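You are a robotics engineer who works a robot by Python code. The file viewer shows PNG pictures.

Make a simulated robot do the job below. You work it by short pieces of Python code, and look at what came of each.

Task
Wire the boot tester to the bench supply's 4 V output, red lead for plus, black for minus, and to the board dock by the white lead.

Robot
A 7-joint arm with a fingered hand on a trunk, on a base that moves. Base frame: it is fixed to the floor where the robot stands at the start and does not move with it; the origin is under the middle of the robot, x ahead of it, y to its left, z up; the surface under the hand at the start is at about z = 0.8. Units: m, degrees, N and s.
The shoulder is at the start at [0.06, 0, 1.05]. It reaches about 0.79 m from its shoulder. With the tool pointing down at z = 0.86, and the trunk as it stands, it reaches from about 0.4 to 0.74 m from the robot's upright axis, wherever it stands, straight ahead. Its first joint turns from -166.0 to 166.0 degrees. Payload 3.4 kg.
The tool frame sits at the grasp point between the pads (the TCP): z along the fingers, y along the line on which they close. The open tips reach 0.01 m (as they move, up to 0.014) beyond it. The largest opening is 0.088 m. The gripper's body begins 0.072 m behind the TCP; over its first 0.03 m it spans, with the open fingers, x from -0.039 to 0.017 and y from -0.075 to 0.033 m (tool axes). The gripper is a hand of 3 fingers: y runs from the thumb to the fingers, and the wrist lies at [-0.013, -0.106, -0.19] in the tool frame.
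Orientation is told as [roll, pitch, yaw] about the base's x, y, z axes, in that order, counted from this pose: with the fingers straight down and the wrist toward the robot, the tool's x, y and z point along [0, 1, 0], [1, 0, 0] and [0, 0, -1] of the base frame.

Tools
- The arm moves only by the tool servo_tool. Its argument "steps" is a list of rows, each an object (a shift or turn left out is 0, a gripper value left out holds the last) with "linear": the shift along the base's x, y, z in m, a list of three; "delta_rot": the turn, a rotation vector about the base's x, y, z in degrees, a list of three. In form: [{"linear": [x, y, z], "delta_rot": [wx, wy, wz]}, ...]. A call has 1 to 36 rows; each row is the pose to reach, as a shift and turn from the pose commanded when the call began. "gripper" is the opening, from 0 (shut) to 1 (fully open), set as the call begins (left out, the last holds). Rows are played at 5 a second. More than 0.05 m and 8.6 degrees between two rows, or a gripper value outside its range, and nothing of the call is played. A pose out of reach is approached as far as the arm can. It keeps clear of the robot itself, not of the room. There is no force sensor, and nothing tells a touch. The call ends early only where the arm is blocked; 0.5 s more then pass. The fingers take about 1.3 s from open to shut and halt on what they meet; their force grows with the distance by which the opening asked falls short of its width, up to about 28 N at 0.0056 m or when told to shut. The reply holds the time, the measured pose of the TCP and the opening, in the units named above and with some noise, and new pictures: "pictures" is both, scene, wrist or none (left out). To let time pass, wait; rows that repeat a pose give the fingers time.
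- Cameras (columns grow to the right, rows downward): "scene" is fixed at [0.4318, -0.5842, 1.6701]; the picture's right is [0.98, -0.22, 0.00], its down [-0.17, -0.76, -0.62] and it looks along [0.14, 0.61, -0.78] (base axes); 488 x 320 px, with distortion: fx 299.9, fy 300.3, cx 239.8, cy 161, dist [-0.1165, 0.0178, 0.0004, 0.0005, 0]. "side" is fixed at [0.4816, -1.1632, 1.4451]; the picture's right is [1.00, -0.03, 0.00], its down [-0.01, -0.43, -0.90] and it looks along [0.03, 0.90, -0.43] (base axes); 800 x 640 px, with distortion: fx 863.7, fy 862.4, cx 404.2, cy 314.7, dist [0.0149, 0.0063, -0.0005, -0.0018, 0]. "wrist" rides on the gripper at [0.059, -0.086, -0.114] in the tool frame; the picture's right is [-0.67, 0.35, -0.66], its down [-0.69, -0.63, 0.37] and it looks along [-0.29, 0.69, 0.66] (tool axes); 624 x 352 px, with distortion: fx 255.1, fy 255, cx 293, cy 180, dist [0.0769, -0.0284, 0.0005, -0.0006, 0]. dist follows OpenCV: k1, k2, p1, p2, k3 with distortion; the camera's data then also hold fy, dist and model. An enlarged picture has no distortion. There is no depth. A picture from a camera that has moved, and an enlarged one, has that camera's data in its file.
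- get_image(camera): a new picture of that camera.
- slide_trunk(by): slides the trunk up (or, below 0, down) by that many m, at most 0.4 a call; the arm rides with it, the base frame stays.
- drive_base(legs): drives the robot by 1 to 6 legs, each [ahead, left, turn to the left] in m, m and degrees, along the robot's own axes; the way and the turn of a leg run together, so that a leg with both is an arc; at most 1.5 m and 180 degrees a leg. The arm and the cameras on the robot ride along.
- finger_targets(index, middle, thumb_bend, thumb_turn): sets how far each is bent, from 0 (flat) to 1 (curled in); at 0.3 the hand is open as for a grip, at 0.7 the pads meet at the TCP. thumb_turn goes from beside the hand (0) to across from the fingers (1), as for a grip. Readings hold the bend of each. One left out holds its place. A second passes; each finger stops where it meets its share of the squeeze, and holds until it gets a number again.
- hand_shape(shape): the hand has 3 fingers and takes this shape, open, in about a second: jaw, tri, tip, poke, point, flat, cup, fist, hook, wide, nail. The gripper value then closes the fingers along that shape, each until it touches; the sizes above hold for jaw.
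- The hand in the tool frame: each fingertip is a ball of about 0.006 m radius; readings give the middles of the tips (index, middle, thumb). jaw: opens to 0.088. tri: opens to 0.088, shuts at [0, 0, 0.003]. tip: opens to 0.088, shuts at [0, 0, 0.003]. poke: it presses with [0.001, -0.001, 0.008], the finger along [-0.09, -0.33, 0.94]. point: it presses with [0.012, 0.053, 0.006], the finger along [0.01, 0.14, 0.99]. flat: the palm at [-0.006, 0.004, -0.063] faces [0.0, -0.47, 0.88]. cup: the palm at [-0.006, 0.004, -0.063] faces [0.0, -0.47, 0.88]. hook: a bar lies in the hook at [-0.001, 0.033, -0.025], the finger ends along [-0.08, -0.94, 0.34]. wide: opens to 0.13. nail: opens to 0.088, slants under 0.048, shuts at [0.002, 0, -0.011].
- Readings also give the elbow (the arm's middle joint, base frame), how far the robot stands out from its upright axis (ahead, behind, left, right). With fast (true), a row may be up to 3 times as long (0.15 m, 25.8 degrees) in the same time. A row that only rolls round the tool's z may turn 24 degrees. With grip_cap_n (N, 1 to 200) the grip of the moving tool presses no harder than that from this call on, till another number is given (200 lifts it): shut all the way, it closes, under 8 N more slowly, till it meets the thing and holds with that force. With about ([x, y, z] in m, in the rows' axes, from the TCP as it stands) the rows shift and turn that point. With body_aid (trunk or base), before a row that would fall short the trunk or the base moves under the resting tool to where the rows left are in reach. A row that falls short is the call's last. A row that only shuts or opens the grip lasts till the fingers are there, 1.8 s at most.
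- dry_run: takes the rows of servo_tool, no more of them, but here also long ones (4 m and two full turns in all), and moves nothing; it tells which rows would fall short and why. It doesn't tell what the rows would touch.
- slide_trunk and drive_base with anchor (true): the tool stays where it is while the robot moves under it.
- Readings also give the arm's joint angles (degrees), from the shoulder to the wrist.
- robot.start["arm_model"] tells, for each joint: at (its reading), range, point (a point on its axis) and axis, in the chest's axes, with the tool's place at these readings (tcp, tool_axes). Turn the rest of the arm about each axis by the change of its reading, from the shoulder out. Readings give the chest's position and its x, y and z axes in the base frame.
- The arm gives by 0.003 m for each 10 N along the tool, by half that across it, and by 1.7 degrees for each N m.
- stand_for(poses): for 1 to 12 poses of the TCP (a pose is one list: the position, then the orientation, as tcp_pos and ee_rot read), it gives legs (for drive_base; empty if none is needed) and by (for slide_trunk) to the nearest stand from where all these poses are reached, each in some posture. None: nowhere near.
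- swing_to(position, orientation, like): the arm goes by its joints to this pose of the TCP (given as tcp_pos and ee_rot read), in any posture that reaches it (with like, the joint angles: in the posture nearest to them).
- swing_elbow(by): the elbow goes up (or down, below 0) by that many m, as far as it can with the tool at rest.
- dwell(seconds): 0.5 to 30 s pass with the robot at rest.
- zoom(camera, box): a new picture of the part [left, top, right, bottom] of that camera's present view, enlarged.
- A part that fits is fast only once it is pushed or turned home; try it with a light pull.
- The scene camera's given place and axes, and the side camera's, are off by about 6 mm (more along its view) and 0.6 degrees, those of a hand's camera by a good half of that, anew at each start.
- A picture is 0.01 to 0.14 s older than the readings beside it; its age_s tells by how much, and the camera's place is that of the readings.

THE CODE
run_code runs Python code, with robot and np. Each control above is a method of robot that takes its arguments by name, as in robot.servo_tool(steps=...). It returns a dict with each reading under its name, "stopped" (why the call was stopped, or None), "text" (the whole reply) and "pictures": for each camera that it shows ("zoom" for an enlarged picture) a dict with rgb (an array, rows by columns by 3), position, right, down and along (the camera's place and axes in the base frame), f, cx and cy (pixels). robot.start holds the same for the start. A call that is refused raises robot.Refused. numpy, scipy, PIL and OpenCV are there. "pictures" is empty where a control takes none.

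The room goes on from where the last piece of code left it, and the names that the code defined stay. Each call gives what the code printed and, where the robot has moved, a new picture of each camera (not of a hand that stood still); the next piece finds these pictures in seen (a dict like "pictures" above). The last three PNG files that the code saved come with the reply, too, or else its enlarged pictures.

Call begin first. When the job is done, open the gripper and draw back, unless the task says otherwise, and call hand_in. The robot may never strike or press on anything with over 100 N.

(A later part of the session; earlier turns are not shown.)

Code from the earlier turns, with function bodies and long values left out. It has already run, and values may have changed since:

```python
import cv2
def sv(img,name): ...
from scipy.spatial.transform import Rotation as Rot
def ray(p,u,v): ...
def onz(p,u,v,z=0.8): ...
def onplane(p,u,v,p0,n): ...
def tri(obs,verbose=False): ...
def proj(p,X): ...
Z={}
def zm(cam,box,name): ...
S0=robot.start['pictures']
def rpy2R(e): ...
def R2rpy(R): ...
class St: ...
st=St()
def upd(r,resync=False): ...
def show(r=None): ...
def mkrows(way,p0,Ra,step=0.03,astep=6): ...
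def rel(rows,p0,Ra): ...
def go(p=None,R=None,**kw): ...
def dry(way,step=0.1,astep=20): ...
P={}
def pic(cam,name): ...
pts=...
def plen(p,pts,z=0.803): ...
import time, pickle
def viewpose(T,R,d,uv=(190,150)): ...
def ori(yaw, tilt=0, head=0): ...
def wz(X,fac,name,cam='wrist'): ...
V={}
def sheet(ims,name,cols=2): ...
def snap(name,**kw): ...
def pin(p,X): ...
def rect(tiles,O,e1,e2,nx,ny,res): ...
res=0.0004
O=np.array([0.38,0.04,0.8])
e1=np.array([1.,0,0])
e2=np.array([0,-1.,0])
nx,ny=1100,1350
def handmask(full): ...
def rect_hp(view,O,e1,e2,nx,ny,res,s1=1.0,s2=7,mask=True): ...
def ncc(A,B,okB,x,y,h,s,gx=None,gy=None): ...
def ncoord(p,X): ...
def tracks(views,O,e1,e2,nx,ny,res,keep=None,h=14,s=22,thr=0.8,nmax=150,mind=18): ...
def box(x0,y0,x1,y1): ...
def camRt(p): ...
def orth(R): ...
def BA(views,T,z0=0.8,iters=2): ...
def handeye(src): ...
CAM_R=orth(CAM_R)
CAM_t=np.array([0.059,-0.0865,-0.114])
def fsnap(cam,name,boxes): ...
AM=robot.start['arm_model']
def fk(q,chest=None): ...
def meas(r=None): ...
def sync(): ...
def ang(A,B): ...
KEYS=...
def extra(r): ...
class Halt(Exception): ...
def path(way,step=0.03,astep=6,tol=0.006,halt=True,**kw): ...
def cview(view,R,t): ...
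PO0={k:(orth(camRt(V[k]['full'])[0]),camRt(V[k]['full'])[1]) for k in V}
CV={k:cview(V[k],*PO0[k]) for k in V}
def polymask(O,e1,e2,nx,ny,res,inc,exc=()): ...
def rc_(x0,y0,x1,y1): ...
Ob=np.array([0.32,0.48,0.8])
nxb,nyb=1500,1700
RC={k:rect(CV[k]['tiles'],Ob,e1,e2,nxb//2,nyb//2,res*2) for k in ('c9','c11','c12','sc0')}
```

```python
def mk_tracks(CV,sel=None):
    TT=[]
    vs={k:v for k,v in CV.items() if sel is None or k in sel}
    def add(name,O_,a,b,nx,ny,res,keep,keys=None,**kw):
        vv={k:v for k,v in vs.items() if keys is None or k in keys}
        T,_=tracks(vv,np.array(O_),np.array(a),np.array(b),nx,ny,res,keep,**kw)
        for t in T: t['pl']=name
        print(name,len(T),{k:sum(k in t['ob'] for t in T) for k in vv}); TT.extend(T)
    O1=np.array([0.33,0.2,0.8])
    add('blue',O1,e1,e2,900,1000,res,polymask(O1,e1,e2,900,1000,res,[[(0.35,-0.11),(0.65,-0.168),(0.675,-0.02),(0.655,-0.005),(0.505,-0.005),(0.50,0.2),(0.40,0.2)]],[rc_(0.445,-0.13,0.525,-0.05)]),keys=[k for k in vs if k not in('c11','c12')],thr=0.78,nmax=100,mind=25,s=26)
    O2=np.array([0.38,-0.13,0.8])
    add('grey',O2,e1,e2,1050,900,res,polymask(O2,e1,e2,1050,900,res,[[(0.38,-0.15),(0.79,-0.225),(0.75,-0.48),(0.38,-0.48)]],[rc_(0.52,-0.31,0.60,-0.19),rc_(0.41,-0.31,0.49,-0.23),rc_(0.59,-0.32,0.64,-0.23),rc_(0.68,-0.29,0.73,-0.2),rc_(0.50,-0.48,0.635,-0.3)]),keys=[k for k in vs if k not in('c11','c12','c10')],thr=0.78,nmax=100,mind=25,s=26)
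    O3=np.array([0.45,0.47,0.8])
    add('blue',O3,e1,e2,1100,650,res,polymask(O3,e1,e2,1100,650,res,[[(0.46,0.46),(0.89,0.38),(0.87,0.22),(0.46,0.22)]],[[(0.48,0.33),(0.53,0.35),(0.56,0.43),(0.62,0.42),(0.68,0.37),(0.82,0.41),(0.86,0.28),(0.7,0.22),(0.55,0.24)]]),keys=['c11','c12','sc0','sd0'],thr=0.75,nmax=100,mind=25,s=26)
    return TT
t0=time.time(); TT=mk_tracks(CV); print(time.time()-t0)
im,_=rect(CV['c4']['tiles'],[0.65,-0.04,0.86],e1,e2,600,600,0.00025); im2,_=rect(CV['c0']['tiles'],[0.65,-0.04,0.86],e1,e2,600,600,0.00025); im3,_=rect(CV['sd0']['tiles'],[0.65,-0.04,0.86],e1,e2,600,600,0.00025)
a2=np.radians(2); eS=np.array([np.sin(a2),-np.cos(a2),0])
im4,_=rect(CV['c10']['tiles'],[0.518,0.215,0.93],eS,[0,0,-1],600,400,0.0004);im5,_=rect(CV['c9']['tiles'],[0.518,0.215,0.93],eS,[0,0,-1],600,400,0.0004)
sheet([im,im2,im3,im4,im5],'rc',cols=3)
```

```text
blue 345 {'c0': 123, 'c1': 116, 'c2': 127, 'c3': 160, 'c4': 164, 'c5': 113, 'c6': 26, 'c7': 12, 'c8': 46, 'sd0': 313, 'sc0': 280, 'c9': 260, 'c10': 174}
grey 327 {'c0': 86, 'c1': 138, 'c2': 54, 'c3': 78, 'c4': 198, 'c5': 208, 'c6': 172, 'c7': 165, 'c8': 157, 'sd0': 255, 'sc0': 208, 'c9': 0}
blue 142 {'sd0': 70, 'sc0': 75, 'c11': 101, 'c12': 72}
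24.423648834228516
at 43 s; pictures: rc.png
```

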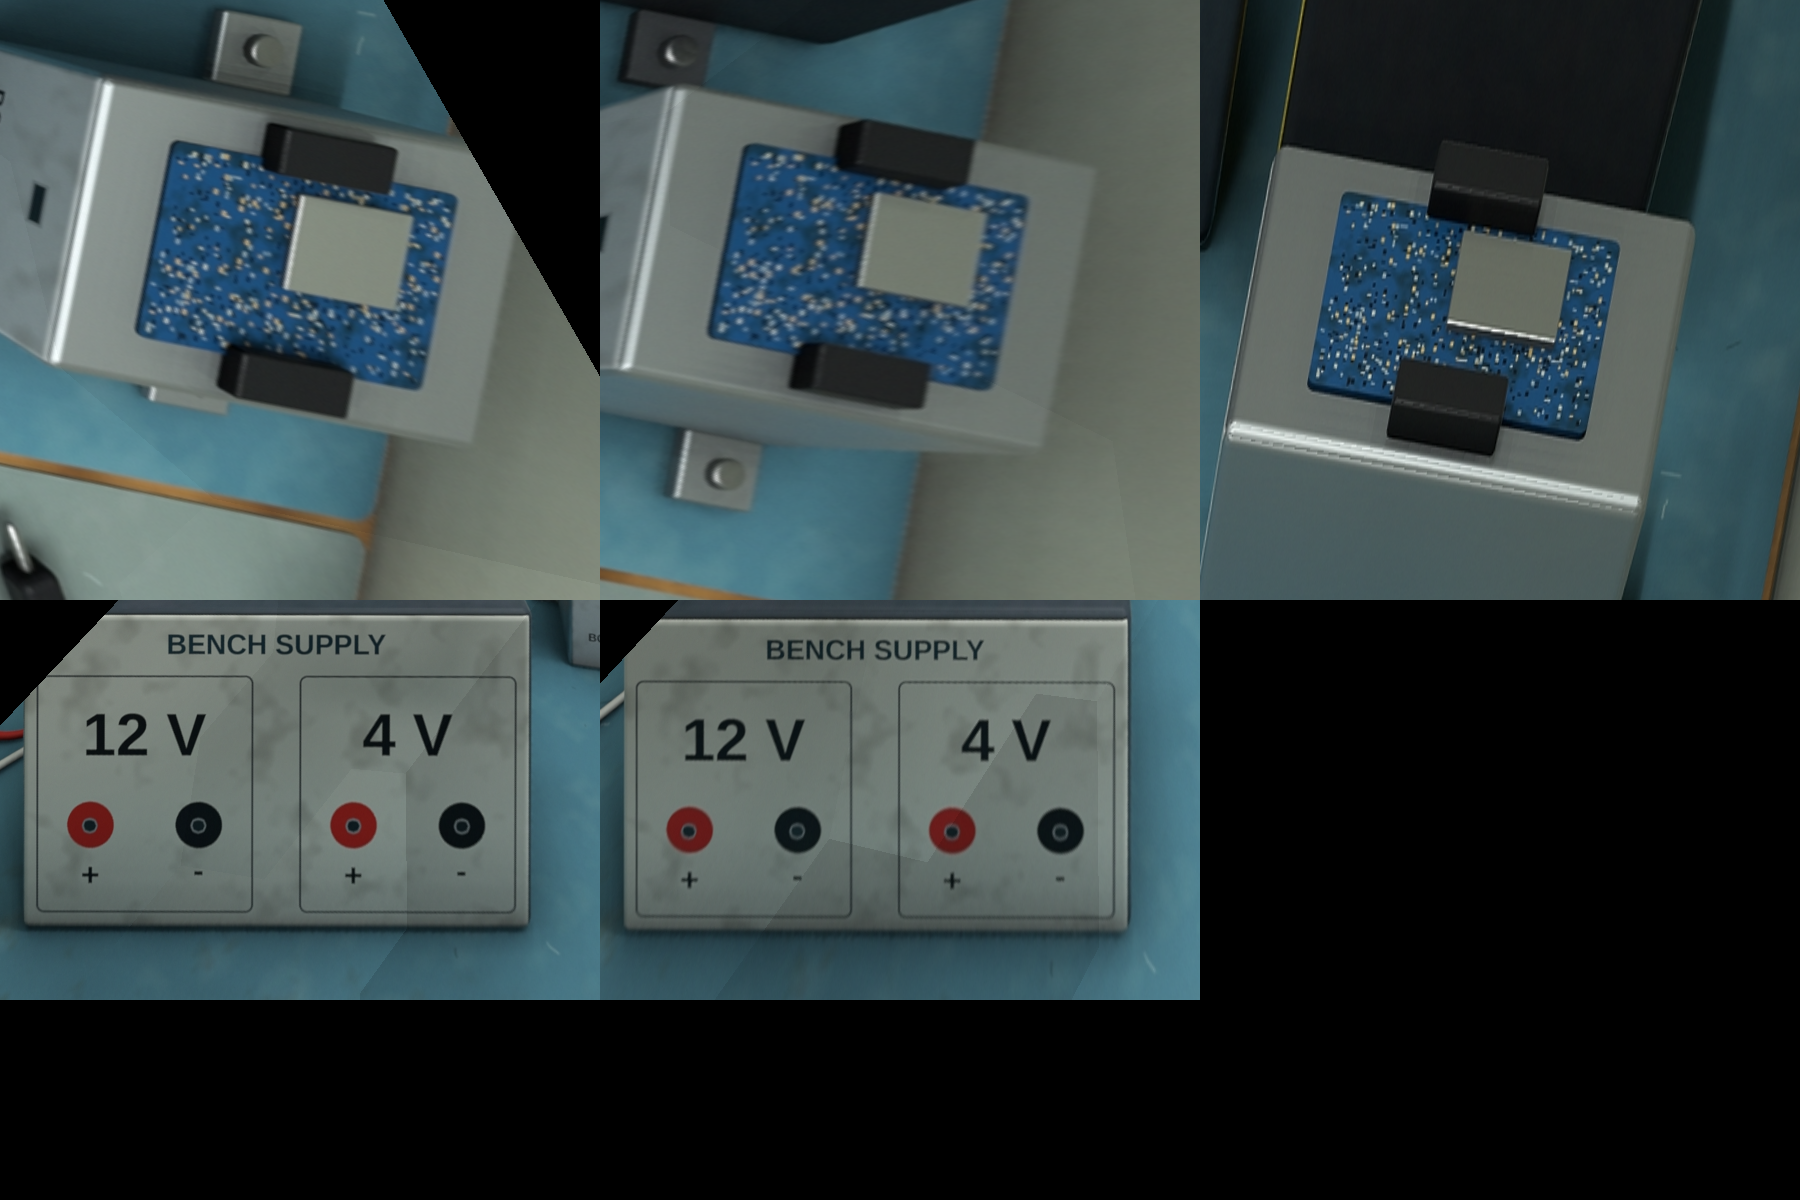

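```python
def more_tracks(CV,zb=0.854,xs=0.518):
    TT=[]
    O4=np.array([0.65,-0.04,zb]); r_=0.00025
    vv={k:CV[k] for k in ('c0','c1','c2','c3','c4','c5','c6','c7','c8','sd0','sc0')}
    T,_=tracks(vv,O4,e1,e2,600,600,r_,polymask(O4,e1,e2,600,600,r_,[[(0.699,-0.083),(0.716,-0.087),(0.712,-0.12),(0.693,-0.12)]]),thr=0.7,nmax=30,mind=16,s=50,h=16)
    for t in T: t['pl']='board'
    print(len(T),{k:sum(k in t['ob'] for t in T) for k in vv}); TT+=T
    vv={k:CV[k] for k in ('c9','c10')}
    keep=np.zeros((400,600),np.uint8); keep[35:305,45:510]=1
    T,_=tracks(vv,np.array([xs,0.215,0.93]),eS,np.array([0,0,-1.]),600,400,0.0004,keep,thr=0.85,nmax=60,mind=20,s=14)
    for t in T: t['pl']='supF'
    print(len(T)); TT+=T
    return TT
TT2=more_tracks(CV)
def JBA(V,T,intr=False,x0=None):
    keys=list(V);K={k:i for i,k in enumerate(keys)};n=len(keys)
    ci=np.array([K[k] for t in T for k in t['ob']]); pi=np.array([i for i,t in enumerate(T) for k in t['ob']]); ob=np.array([o for t in T for o in t['ob'].values()])
    pls=['blue','grey','board','supF']; pli=np.array([pls.index(t['pl']) for t in T]); N=len(T)
    isw=np.array([V[k]['wrist'] for k in keys])
    base=[(rpy2R(V[k]['r']['ee_rot']),np.array(V[k]['r']['tcp_pos'])) if V[k]['wrist'] else (orth(camRt(V[k]['full'])[0]),camRt(V[k]['full'])[1]) for k in keys]
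    def poses(x):
        Rh=CAM_R@Rot.from_rotvec(x[0:3]).as_matrix(); th=CAM_t+x[3:6]; Rs=[];ts=[]
        for i in range(n):
            d=x[16+6*i:22+6*i]; R=Rot.from_rotvec(d[:3]).as_matrix()@base[i][0]; t=base[i][1]+d[3:]
            if isw[i]: t=t+R@th; R=R@Rh
            Rs.append(R);ts.append(t)
        return np.array(Rs),np.array(ts)
    w=np.ones(len(ci)); X0=np.array([t['X'] for t in T]); rng0=np.linalg.norm(X0[pi]-poses(np.zeros(16+6*n))[1][ci],axis=1)
    def core(x):
        R,t=poses(x); o=ob.copy(); m=isw[ci]; o[m]=o[m]*(1+x[11])+x[12:14]
        d=np.einsum('nij,nj->ni',R[ci],np.c_[o,np.ones(len(o))]); d/=np.linalg.norm(d,axis=1)[:,None]
        M=np.eye(3)-d[:,:,None]*d[:,None,:]
        nn=np.array([[0,0,1.]]*3+[[np.cos(a2+x[10]),np.sin(a2+x[10]),0]]); cc=np.array([0.8+x[6],0.8+x[7],0.854+x[8],nn[3]@np.array([0.518,0.215,0])+x[9]])
        A=np.zeros((N,3,3));b=np.zeros((N,3))
        np.add.at(A,pi,M*w[:,None,None]); np.add.at(b,pi,np.einsum('nij,nj->ni',M,t[ci])*w[:,None])
        A+=100*nn[pli][:,:,None]*nn[pli][:,None,:]; b+=100*nn[pli]*cc[pli][:,None]
        X=np.linalg.solve(A,b[...,None])[...,0]; v=X[pi]-t[ci]
        return np.einsum('nij,nj->ni',M,v)*(rng0/np.linalg.norm(v,axis=1))[:,None],X
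    sig=np.r_[[0.006]*3,[0.004]*3,[0.02]*4,0.05,[0.01 if intr else 1e-6]*3,1,1,np.concatenate([[0.0015]*3+[0.0006]*3 if isw[i] else [0.01]*3+[0.008]*3 for i in range(n)])]
    def f(x): return np.r_[(core(x)[0]*np.sqrt(w)[:,None]).ravel()/0.00012,x/sig]
    x=np.zeros(16+6*n) if x0 is None else x0.copy()
    for s in (0.004,0.002,0.001,0.0005,0.0003,0.0002,0.00015,0.00012,0.00012,0.00012):
        for it in range(2):
            f0=f(x);J=np.stack([(f(x+1e-7*np.eye(len(x))[j])-f0)/1e-7 for j in range(len(x))],1); H=J.T@J; x=x-np.linalg.solve(H,J.T@f0)
            e=np.linalg.norm(core(x)[0],axis=1); w=1/(1+(e/s)**2)**2+1e-7
    sd=np.sqrt(np.diag(np.linalg.inv(H)))
    print('median',np.median(e)*1e3,'in',(e<0.0002).mean())
    print('he rot',np.degrees(x[:3]),np.degrees(sd[:3]),'t',x[3:6]*1e3,sd[3:6]*1e3,'\nplanes',x[6:10]*1e3,sd[6:10]*1e3,np.degrees(x[10]),'intr',x[11:14],sd[11:14])
    for i,k in enumerate(keys): print(k,np.degrees(x[16+6*i:19+6*i]).round(2),(x[19+6*i:22+6*i]*1e3).round(2),round(np.median(e[ci==i])*1e3,3))
    R,t=poses(x)
    return {k:(R[i],t[i]) for i,k in enumerate(keys)},x
t0=time.time(); PO,xb=JBA(V,TT+TT2); print(time.time()-t0)
```

```text
30 {'c0': 30, 'c1': 30, 'c2': 30, 'c3': 30, 'c4': 30, 'c5': 30, 'c6': 30, 'c7': 9, 'c8': 30, 'sd0': 30, 'sc0': 29}
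116
median 0.0771729572777711 in 0.7270095747049655
he rot [ 0.0798 -0.1369 -0.2696] [0.0402 0.037  0.0443] t [-5.6191  1.23    6.0113] [0.3805 0.3159 1.1934] 
planes [-1.2871 -1.2727 -0.0509 -5.0983] [1.2346 1.234  1.2189 0.4549] 0.19114044550206694 intr [-0.  0.  0.] [0. 0. 0.]
c0 [-0.02 -0.02 -0.  ] [-0.98 -0.05 -0.28] 0.08
c1 [-0.03 -0.06 -0.  ] [-0.68  0.57  0.22] 0.08
c2 [ 0.06 -0.02 -0.01] [0.69 0.29 0.44] 0.088
c3 [ 0.08  0.05 -0.08] [-0.49 -0.5  -0.27] 0.089
c4 [ 0.08 -0.03 -0.03] [0.28 0.71 0.68] 0.11
c5 [-0.11  0.09  0.08] [-0.48 -1.04 -0.3 ] 0.089
c6 [0.02 0.12 0.02] [0.03 0.14 0.59] 0.159
c7 [ 0.07 -0.04  0.02] [ 0.23  0.32 -0.44] 0.112
c8 [ 0.05 -0.09  0.01] [ 0.52 -0.05 -0.28] 0.119
sd0 [ 0.26 -0.13 -0.27] [ 1.63  1.11 -1.92] 0.068
sc0 [ 0.47 -0.67 -0.17] [ 4.82 -1.82  0.72] 0.083
c9 [-0.03  0.07 -0.02] [-0.03 -0.31  0.7 ] 0.045
c10 [-0.04  0.01  0.01] [ 0.42 -0.35 -0.56] 0.041
c11 [ 0.03  0.04 -0.03] [ 0.17  0.18 -0.3 ] 0.066
c12 [-0.02 -0.05  0.08] [ 0.29  0.09 -0.2 ] 0.023
10.726953029632568
at 43 s; pictures: none, as the robot has not moved
```

```python
CV={k:cview(V[k],*PO[k]) for k in V}
TT=mk_tracks(CV); TT2=more_tracks(CV,0.854,0.513)
PO,xb=JBA(V,TT+TT2,x0=xb); _=JBA(V,TT+TT2,intr=True,x0=xb)
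CV={k:cview(V[k],*PO[k]) for k in V}
HE_R=CAM_R@Rot.from_rotvec(xb[0:3]).as_matrix(); HE_t=CAM_t+xb[3:6]
def toolcam(p):
    q=dict(p); q['right'],q['down'],q['along']=HE_R[:,0],HE_R[:,1],HE_R[:,2]; q['position']=HE_t.copy(); return q
def circ(img,p,X,r,col=(255,255,0)):
    u,v=proj(p,X)[0]; z=(np.array(X)-p['position'])@p['along']
    cv2.circle(img,(int(round(u*16)),int(round(v*16))),int(max(1,p['f']*r/z)*16),col,1,cv2.LINE_AA,4)
ims=[]
for b in ([270,130,374,189+20],[190,280,294,339+10]):
    p=toolcam(robot.zoom(camera='wrist',box=b)['pictures']['zoom']); im=p['rgb'].copy()
    for X in st.last['fingertips']: circ(im,p,X,0.006)
    ims.append(im)
sheet(ims,'ft')
```

```text
blue 321 {'c0': 109, 'c1': 93, 'c2': 116, 'c3': 144, 'c4': 149, 'c5': 98, 'c6': 19, 'c7': 12, 'c8': 39, 'sd0': 286, 'sc0': 263, 'c9': 241, 'c10': 161}
grey 326 {'c0': 81, 'c1': 129, 'c2': 52, 'c3': 76, 'c4': 196, 'c5': 193, 'c6': 158, 'c7': 157, 'c8': 151, 'sd0': 272, 'sc0': 286, 'c9': 0}
blue 148 {'sd0': 76, 'sc0': 122, 'c11': 123, 'c12': 91}
31 {'c0': 31, 'c1': 31, 'c2': 31, 'c3': 31, 'c4': 30, 'c5': 31, 'c6': 31, 'c7': 4, 'c8': 31, 'sd0': 29, 'sc0': 30}
112
median 0.07963416105216199 in 0.7099615992771628
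he rot [ 0.067  -0.124  -0.2706] [0.0396 0.0359 0.0432] t [-5.5422  1.2682  6.1471] [0.3791 0.3105 1.1948] 
planes [-1.3885 -1.3691 -0.165  -5.0231] [1.2331 1.2326 1.2185 0.4501] 0.1762694206875111 intr [-0.  0.  0.] [0. 0. 0.]
c0 [-0.02 -0.02 -0.01] [-0.96 -0.07 -0.24] 0.057
c1 [-0.02 -0.06 -0.01] [-0.69  0.53  0.23] 0.082
c2 [ 0.03  0.02 -0.01] [0.77 0.25 0.66] 0.095
c3 [ 0.09  0.03 -0.09] [-0.5  -0.48 -0.29] 0.086
c4 [ 0.09 -0.03 -0.02] [0.27 0.69 0.78] 0.147
c5 [-0.12  0.09  0.07] [-0.43 -1.03 -0.24] 0.114
c6 [0.02 0.1  0.01] [-0.03  0.15  0.63] 0.145
c7 [ 0.06 -0.02  0.02] [ 0.24  0.34 -0.37] 0.18
c8 [ 0.06 -0.09  0.01] [ 0.48 -0.05 -0.24] 0.136
sd0 [ 0.26 -0.12 -0.28] [ 1.73  1.09 -1.95] 0.062
sc0 [ 0.47 -0.63 -0.17] [ 5.4  -1.77  0.69] 0.085
c9 [-0.03  0.08 -0.01] [ 0.02 -0.29  0.73] 0.044
c10 [-0.04  0.02  0.02] [ 0.42 -0.35 -0.52] 0.036
c11 [-0.   -0.01 -0.03] [ 0.1   0.37 -0.7 ] 0.074
c12 [-0.   -0.07  0.11] [ 0.28 -0.06 -0.42] 0.081
median 0.07724311080253177 in 0.7122204653264061
he rot [ 0.1169 -0.1353 -0.252 ] [0.0436 0.047  0.0433] t [-5.535   1.1602  6.2148] [0.3826 0.3489 1.1979] 
planes [-1.4295 -1.4155 -0.2513 -4.9689] [1.2356 1.2351 1.2216 0.4501] 0.1742195626166628 intr [-0.0009  0.0004  0.0008] [0.0006 0.0005 0.0003]
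c0 [-0.03 -0.02 -0.01] [-0.95 -0.04 -0.23] 0.056
c1 [-0.03 -0.07 -0.01] [-0.68  0.56  0.21] 0.082
c2 [ 0.04 -0.   -0.01] [0.72 0.21 0.56] 0.096
c3 [ 0.07  0.03 -0.09] [-0.49 -0.43 -0.26] 0.083
c4 [ 0.1  -0.05 -0.02] [0.24 0.68 0.7 ] 0.14
c5 [-0.12  0.07  0.08] [-0.47 -1.02 -0.27] 0.109
c6 [0.02 0.09 0.02] [-0.01  0.18  0.7 ] 0.147
c7 [ 0.06 -0.04  0.02] [ 0.23  0.32 -0.37] 0.18
c8 [ 0.05 -0.11  0.01] [ 0.5  -0.1  -0.36] 0.144
sd0 [ 0.27 -0.11 -0.28] [ 1.93  1.12 -2.18] 0.063
sc0 [ 0.48 -0.61 -0.17] [ 5.86 -1.92  0.52] 0.086
c9 [-0.03  0.09 -0.02] [ 0.04 -0.29  0.8 ] 0.044
c10 [-0.05  0.04  0.  ] [ 0.43 -0.34 -0.44] 0.037
c11 [-0.01 -0.   -0.04] [ 0.11  0.38 -0.65] 0.076
c12 [-0.01 -0.06  0.1 ] [ 0.29 -0.11 -0.4 ] 0.08
at 43 s; pictures: ft.png
```

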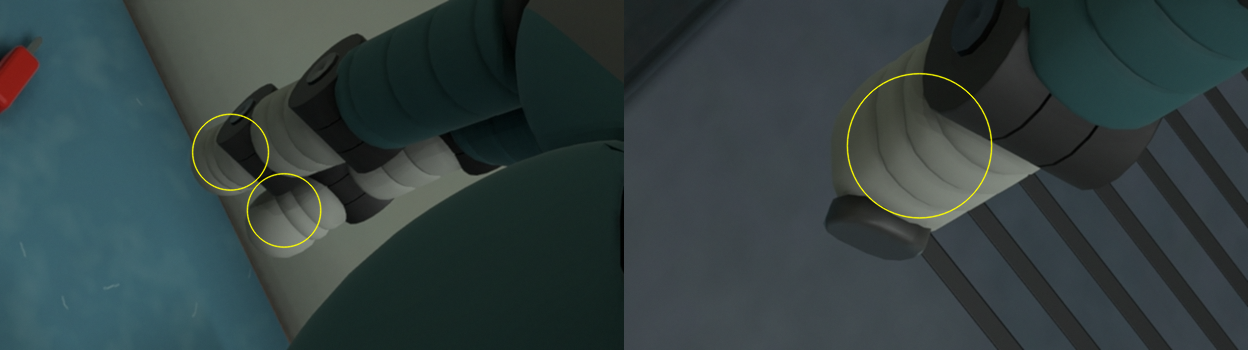

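```python
def setpose(p,R,t):
    q=dict(p); q['right'],q['down'],q['along']=R[:,0].copy(),R[:,1].copy(),R[:,2].copy(); q['position']=np.array(t); return q
def fix(p,cam):
    if cam=='wrist':
        t,R=meas(); q=setpose(p,R@HE_R,t+R@HE_t); q['tool']=(t,R); return q
    return setpose(p,*PO['sd0' if cam=='side' else 'sc0'])
FULL={c:robot.start['pictures'][c] for c in ('wrist','side','scene')}
def zx(cam,X,fac,name=None):
    p=fix(FULL[cam],cam); u,v=proj(p,X)[0]; H,W=p['rgb'].shape[:2]; w_,h_=W/fac,H/fac
    l=min(max(u-w_/2,0),W-w_); t=min(max(v-h_/2,0),H-h_)
    q=fix(robot.zoom(camera=cam,box=[round(l),round(t),round(l+w_),round(t+h_)])['pictures']['zoom'],cam)
    if name: Z[name]=q; sv(q['rgb'],name+'.png')
    return q
a,b=fix(Z['sdA'],'side'),fix(Z['scA'],'scene')
for n,(u,v) in pts.items(): print(n,*tri([(a,*u),(b,*v)]))
ZT=0.7986
def grid(im,x0,y0,res,stp=0.01,flipy=True):
    im=im.copy(); H,W=im.shape[:2]
    for x in np.arange(np.ceil(x0/stp-1e-6)*stp,x0+W*res,stp):
        u=int(round((x-x0)/res)); cv2.line(im,(u,0),(u,6),(255,255,0),1); cv2.putText(im,'%d'%round(x*1000),(u-12,18),0,0.35,(255,255,0),1)
    for y in np.arange(np.floor(y0/stp+1e-6)*stp,y0-H*res,-stp):
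        v=int(round((y0-y)/res)); cv2.line(im,(0,v),(6,v),(255,255,0),1); cv2.putText(im,'%d'%round(y*1000),(8,v+4),0,0.35,(255,255,0),1)
    return im
def top(ps,c,z,half=0.04,res=0.0002):
    n=int(2*half/res); im,_=rect(ps if isinstance(ps,list) else [ps],[c[0]-half,c[1]+half,z],e1,e2,n,n,res); return grid(im,c[0]-half,c[1]+half,res)
sheet([top(CV[k]['tiles'],c,ZT+0.007) for c in ((0.61,-0.265),(0.70,-0.235)) for k in ('c2','c7','sd0','sc0')],'pl',cols=4)
sheet([top(CV[k]['tiles'],c,ZT+0.005) for c in ((0.51,0.315),(0.59,0.40),(0.78,0.375)) for k in ('c11','c12','sd0','sc0')],'pl2',cols=4)
```

```text
supTFR [0.5227 0.0021 0.9205] [0.0003 0.0003]
supTBR [0.6696 0.0031 0.9223] [0. 0.]
supTFL [0.515  0.1958 0.9224] [0. 0.]
supTBL [0.6622 0.1994 0.9237] [0.0001 0.0001]
supBFR [0.5226 0.     0.8   ] [0.0002 0.0002]
supBBR [0.6701 0.0021 0.8019] [0.0001 0.0001]
tesTFR [ 0.6836 -0.0122  0.8755] [0.0002 0.0002]
tesTBR [ 0.7791 -0.0326  0.8775] [0.0002 0.0002]
tesTFL [0.7089 0.121  0.8768] [0.0005 0.0005]
tesTBL [0.8045 0.1009 0.8777] [0.0004 0.0004]
red2tip [0.8333 0.288  0.8042] [0.0005 0.0005]
at 43 s; pictures: pl.png, pl2.png
```

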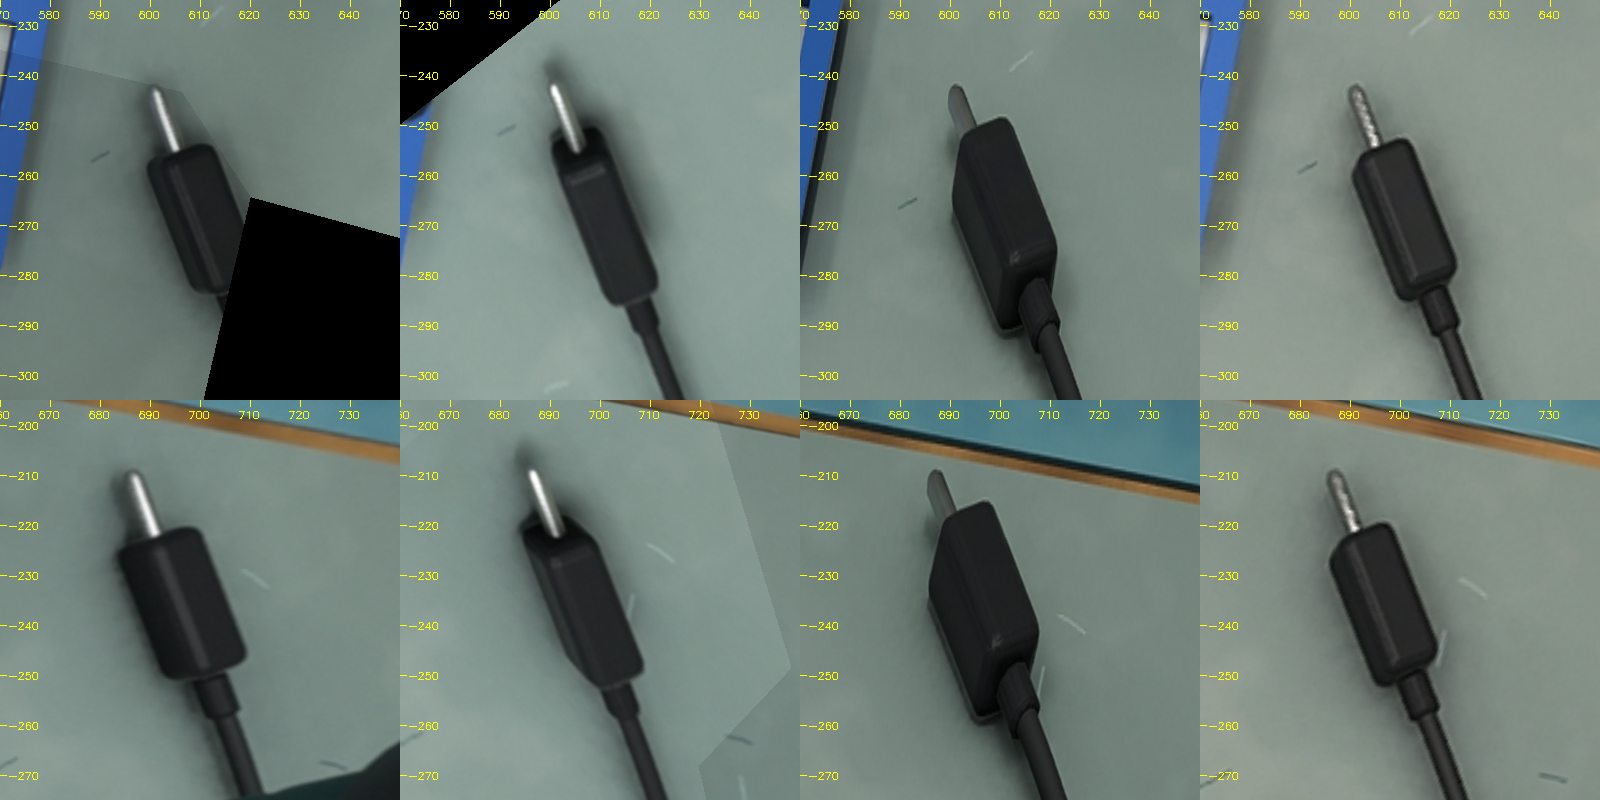

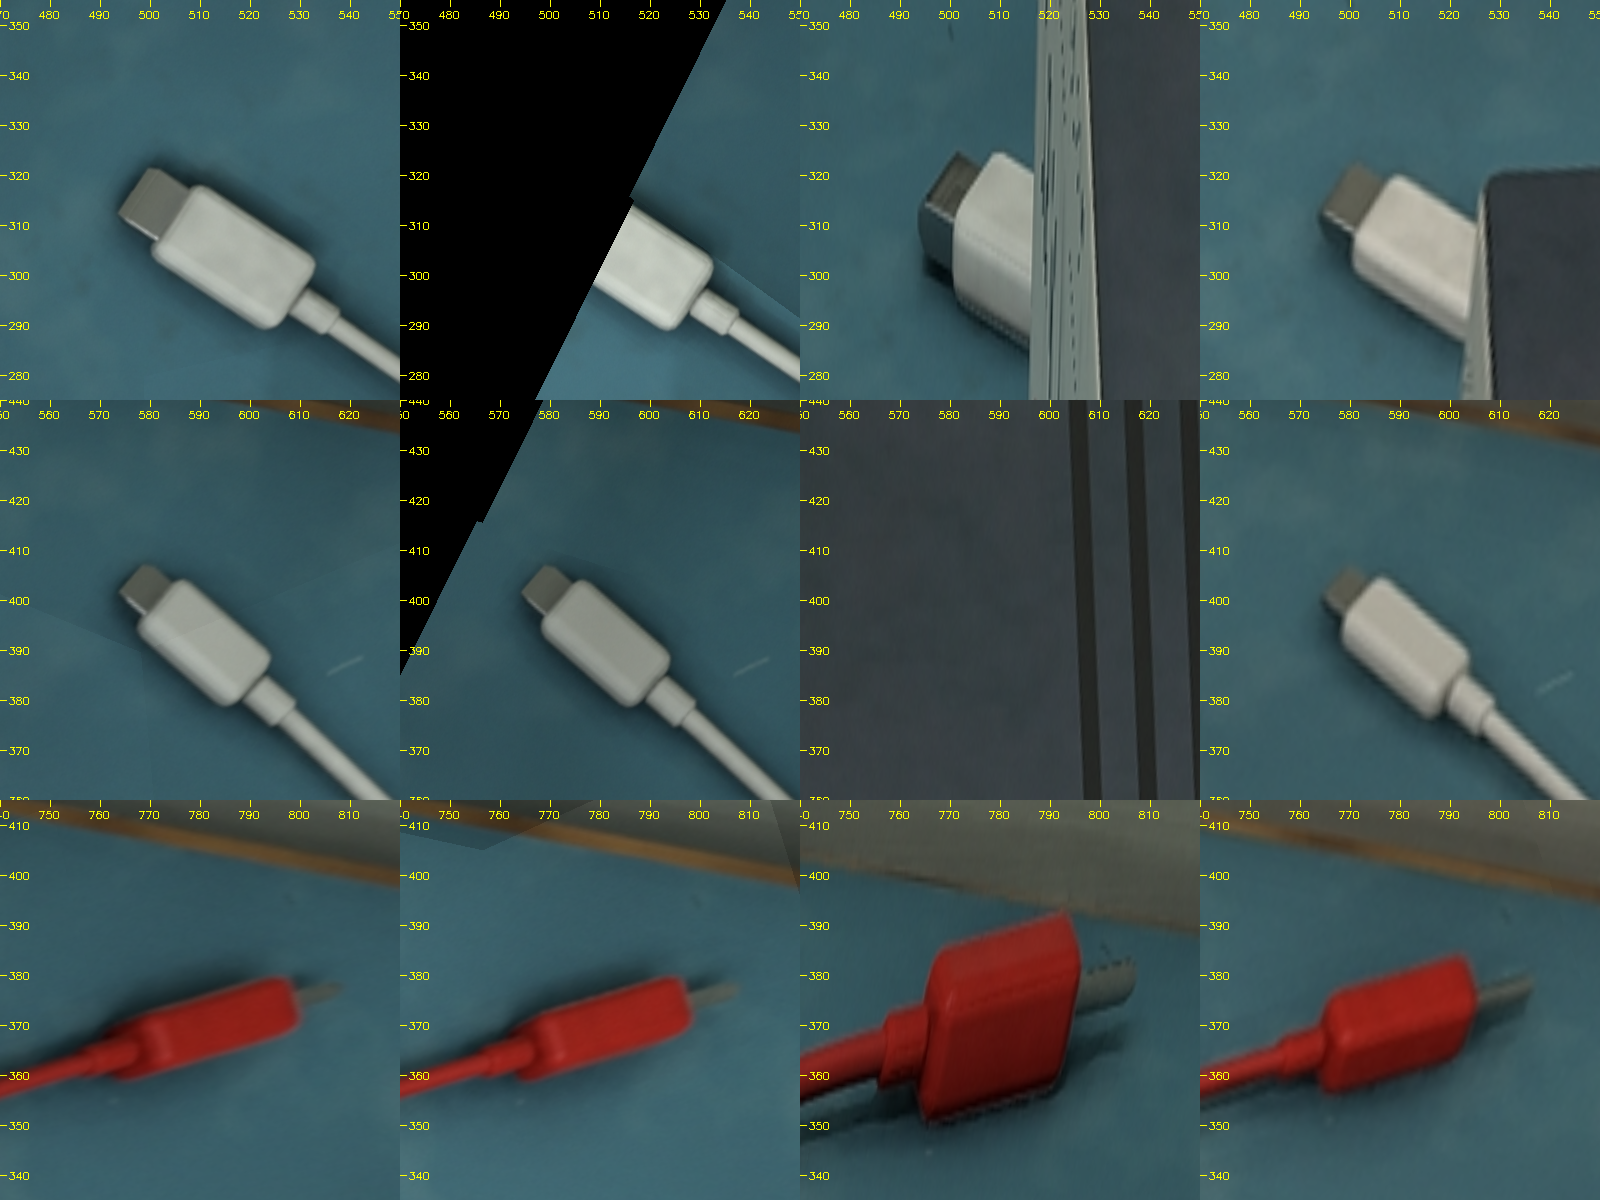

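```python
go([0.50,0.05,1.08],ori(0,0))
r=upd(robot.hand_shape(shape='hook')); print(r['text'])
p1=zx('side',st.p+[-0.03,0,0.06],3.5); 
r=upd(robot.finger_targets(index=0.4,middle=0.4)); print(r['bend'],r['fingertips'])
p2=zx('side',st.p+[-0.03,0,0.06],3.5); 
sheet([p1['rgb'],p2['rgb']],'hk')
S=fix(robot.get_image(camera='side')['pictures']['side'],'side'); C=fix(robot.get_image(camera='scene')['pictures']['scene'],'scene')
zm('scene',[0,130,200,320],'base')
```

```text
time_s: 46.2
tcp_pos: [0.4984, 0.0495, 1.0799]
ee_rot: [-0.2, -0.2, 0.2]
gripper_width: 0.0398
shape: hook
bend: [0.58, 0.52, 0.73, 0.16]
fingertips: [[0.0065, 0.0286, -0.0125], [-0.0087, 0.0324, -0.0083], [0.041, 0.0405, -0.0345]]
joint angles: [4.8, -1.9, 10.6, 105.7, -4.9, 39.4, 8.4]
elbow: [0.0852, 0.0062, 1.3162]
trunk travel left (down, up): [-0.523, 0.067]
robot x, y, heading: [0.0018, 0.0018, -0.2]
stands out: [0.565, 0.245, 0.238, 0.237]
chest position: [-0.0008, 0.0015, 1.0503]
chest axes: [[1.0, 0.0, 0.0004], [0.0, 1.0, -0.0006], [-0.0004, 0.0006, 1.0]]
[0.53, 0.4, 0.33, 0.13] [[0.0045, 0.0269, 0.0016], [-0.0093, 0.0398, 0.0041], [0.042, 0.0415, -0.0353]]
at 48 s; pictures: scene, wrist, side, hk.png, base.png
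```

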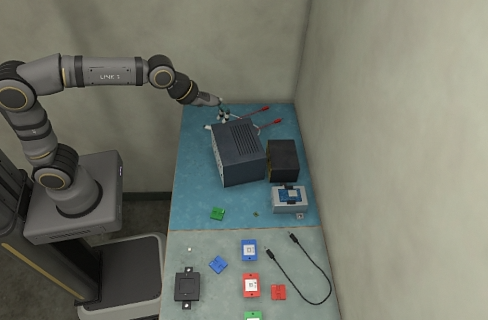

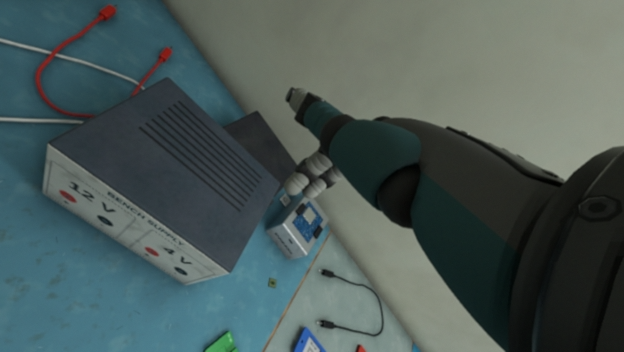

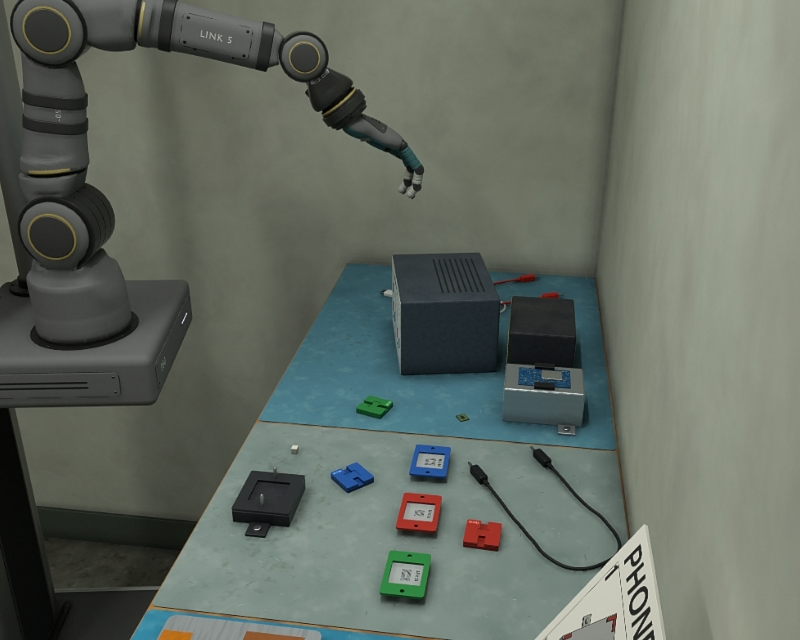

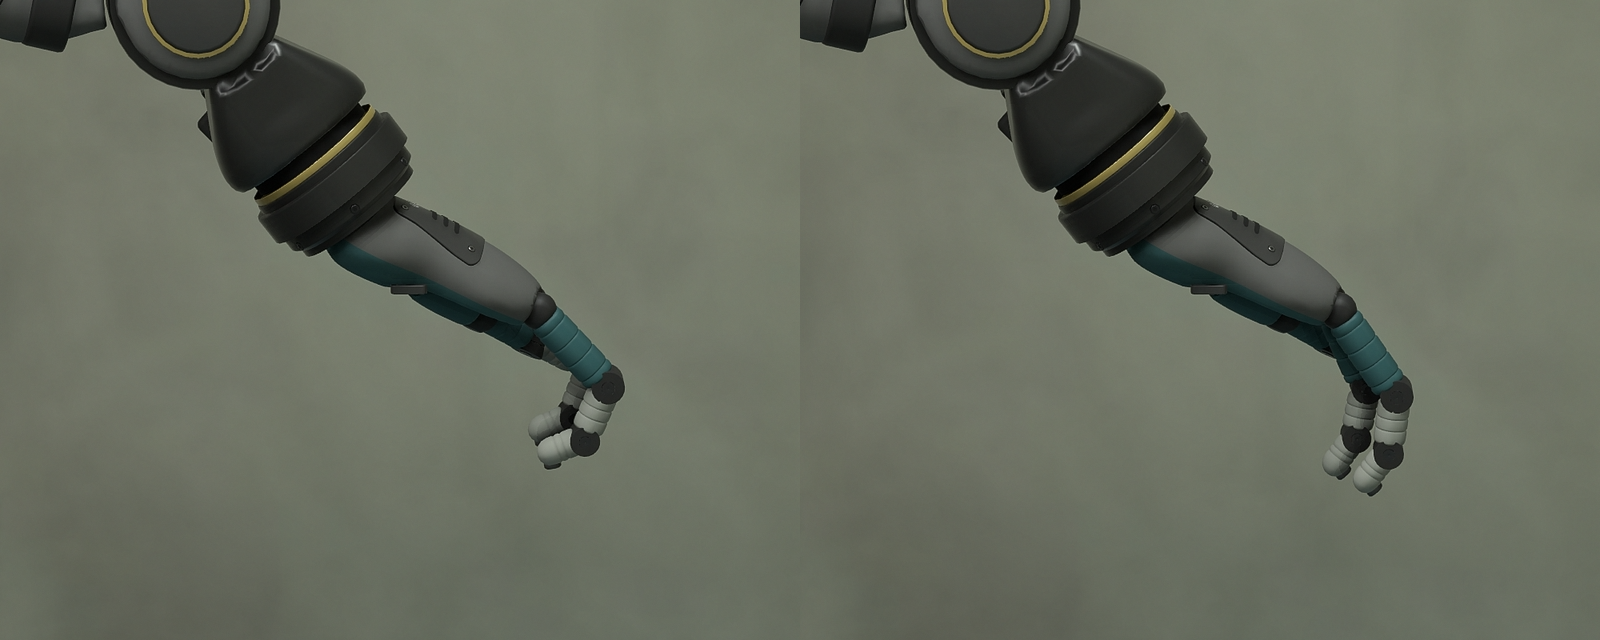

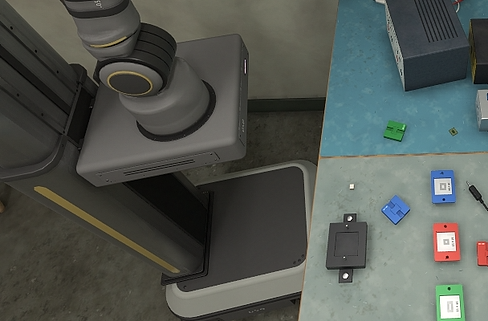

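```python
r=upd(robot.finger_targets(index=0.38,middle=0.4)); print(r['bend'],r['fingertips'],extra(r))
r=upd(robot.dwell(seconds=1)); print(r['bend'],r['fingertips'])
B=fix(Z['base'],'scene')
print('plat TFL',*tri([(S,188,282),(B,242,35)]))
print('plat TFR',*tri([(S,157,361),(B,233,143)]))
print('plat BFR',*tri([(S,155,403),(B,243,156)]))
for z in (0.1,0.2,0.3): print(z,onz(B,305,160,z),onz(B,170,315,z),onz(B,318,175,z))
print('wall base',onz(B,250,111,0),onz(B,322,110,0), onz(S,100,545,0),onz(S,190,553,0))
# wall corner line
for p,q in ((S,(601,230)),(S,(622,20))):
    o,d=ray(p,*q); 
    o2,d2=ray(CV['c12']['full'],262,77); o3,d3=ray(CV['c12']['full'],320,5); n=np.cross(d2,d3)
    print(o+d*np.dot(o2-o,n)/np.dot(d,n))
print(robot.stand_for(poses=[[0.69,0.09,0.835,*R2rpy(ori(-101,8,-11))],[0.65,-0.1,0.835,*R2rpy(ori(-101,0,-11))],[0.70,-0.235,0.803,0,0,20]])['text'])
```

```text
[0.38, 0.4, 0.33, 0.17] [[0.0051, 0.0414, 0.0036], [-0.0093, 0.0398, 0.0041], [0.042, 0.0415, -0.0353]] []
[0.38, 0.4, 0.33, 0.18] [[0.0051, 0.0414, 0.0036], [-0.0093, 0.0398, 0.0041], [0.042, 0.0415, -0.0353]]
plat TFL [0.177  0.1761 0.8853] [0.0023 0.0023]
plat TFR [ 0.1786 -0.1038  0.8867] [0.0068 0.0068]
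plat BFR [ 0.1699 -0.0937  0.8135] [0.002 0.002]
0.1 [0.1689 0.249  0.1   ] [-0.2553 -0.1734  0.1   ] [0.2119 0.1788 0.1   ]
0.2 [0.186  0.1958 0.2   ] [-0.2112 -0.1997  0.2   ] [0.2262 0.1301 0.2   ]
0.3 [0.2031 0.1427 0.3   ] [-0.1671 -0.226   0.3   ] [0.2406 0.0814 0.3   ]
wall base [-0.0648  0.5824 -0.    ] [0.2355 0.5206 0.    ] [-0.2116  0.5923  0.    ] [0.0186 0.5533 0.    ]
[0.919  0.3912 0.8934]
[0.9219 0.4076 1.2738]
legs: [[0.225, 0.0, 0.0]]
by: -0.2
at 50 s; pictures: scene, wrist, side
```

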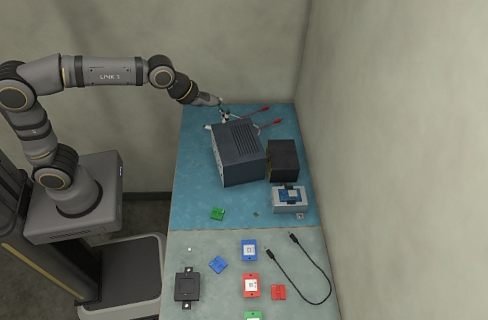

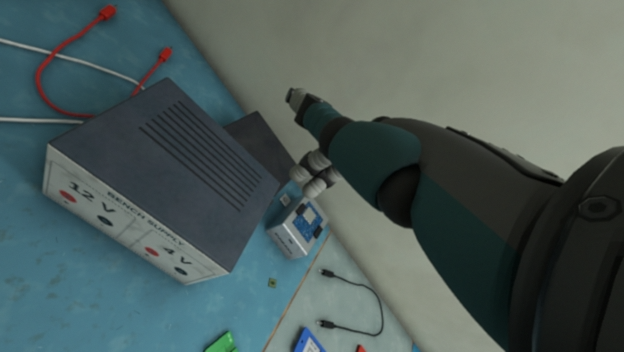

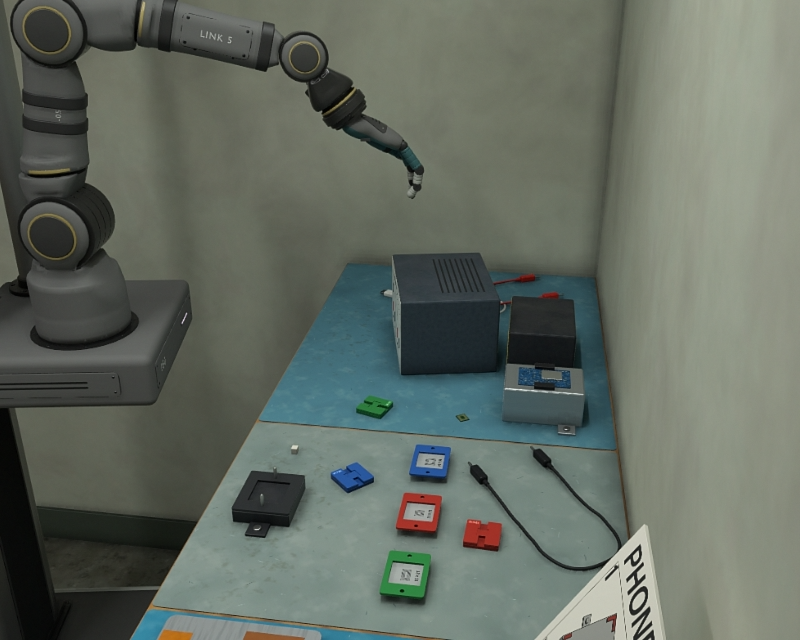

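```python
TH=np.radians(-11); eu=np.array([np.cos(TH),np.sin(TH),0]); ev=np.array([-np.sin(TH),np.cos(TH),0]); ez=np.array([0,0,1.])
def uv(u,v,z=0): return u*eu+v*ev+z*ez
def touv(X): X=np.array(X); return np.stack([X@eu,X@ev,X[...,2]],-1)
r=upd(robot.finger_targets(index=0.385,middle=0.385))
go([0.30,0.16,1.10],ori(20,-15))
p=fix(robot.get_image(camera='wrist')['pictures']['wrist'],'wrist'); P['u1']=p
sv(cv2.resize(np.clip(p['rgb'].astype(float)*1.8,0,255),None,fx=2,fy=2),'u1.png'); show()
for u in (0.35,0.4): print(touv(onplane(P['w1'],10,215,uv(u,0),eu)),touv(onplane(S0['wrist'],140,348,uv(u,0),eu)))
```

```text
t 52.9 tcp [0.2992, 0.1583, 1.0986] rot [5.2, 13.8, 20.7] w 0.0377 stopped None 
  q [-7.9, -28.1, 14.8, 121.4, 11.8, 62.7, 0.8] elbow [-0.0323, -0.0033, 1.2912] trunk [-0.523, 0.067] base [0.0018, 0.0018, -0.2]
[0.35   0.4298 0.473 ] [ 0.35   -0.327   0.4998]
[0.4    0.533  0.0839] [ 0.4    -0.4246  0.1007]
at 53 s; pictures: scene, wrist, side, u1.png
```

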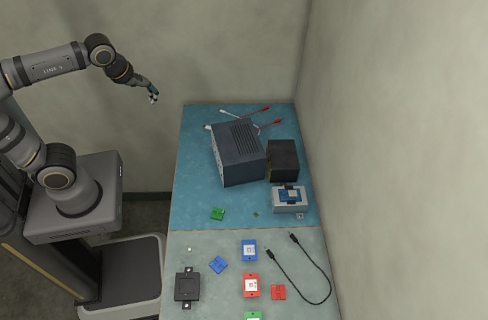

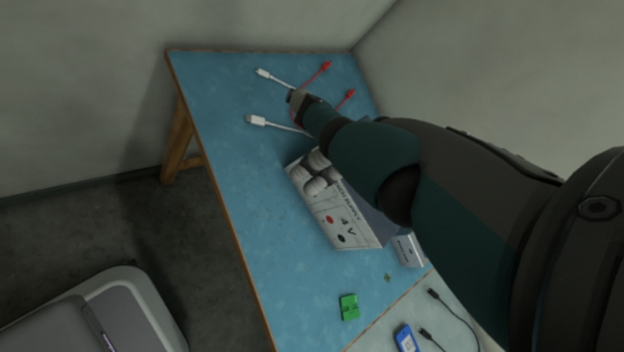

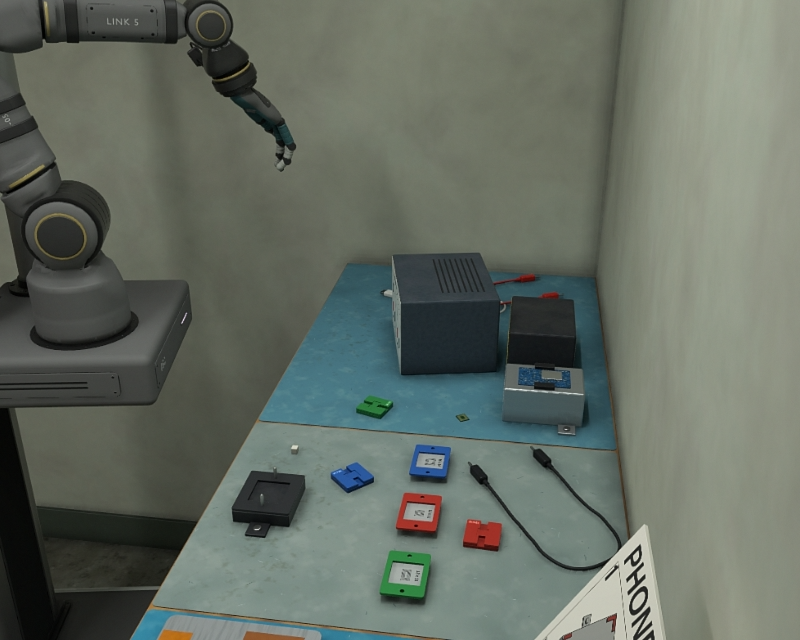

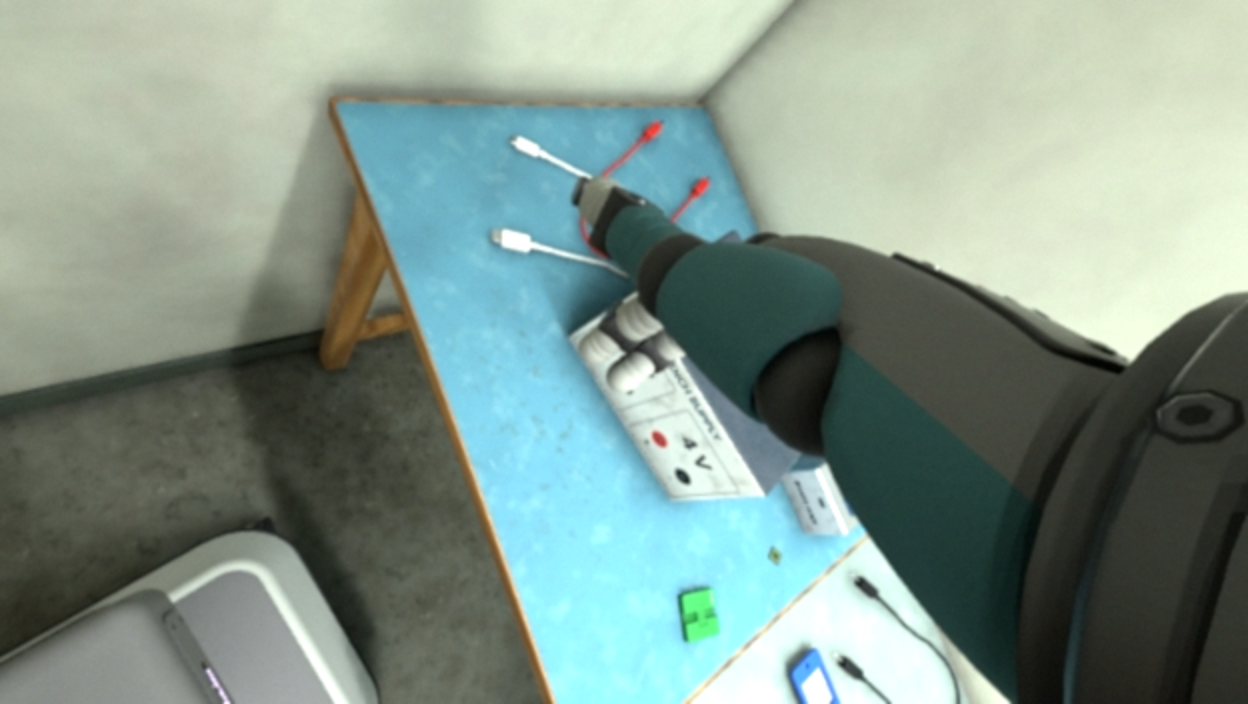

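```python
print(touv(onz(P['u1'],166,183,0)))
path([([0.45,0.102,1.06],ori(2,0)),([0.642,0.102,0.98],ori(2,0))])
go([0.642,0.102,0.93],step=0.015); show()
zx('side',[0.66,0.1,0.92],5,'a'); zx('scene',[0.66,0.1,0.92],5,'b')
print(st.last['fingertips'])
```

```text
[0.3784 0.5023 0.    ]
t 57.5 tcp [0.6436, 0.1014, 0.9288] rot [-0.1, 0.0, 2.2] w 0.0377 stopped None 
  q [-0.7, 40.2, 13.6, 77.3, -26.9, 28.3, 25.9] elbow [0.2525, 0.0115, 1.2277] trunk [-0.523, 0.067] base [0.0018, 0.0018, -0.2]
[[0.0051, 0.0414, 0.0036], [-0.0088, 0.0407, 0.0034], [0.042, 0.0415, -0.0353]]
at 57 s; pictures: scene, wrist, side, a.png, b.png
```

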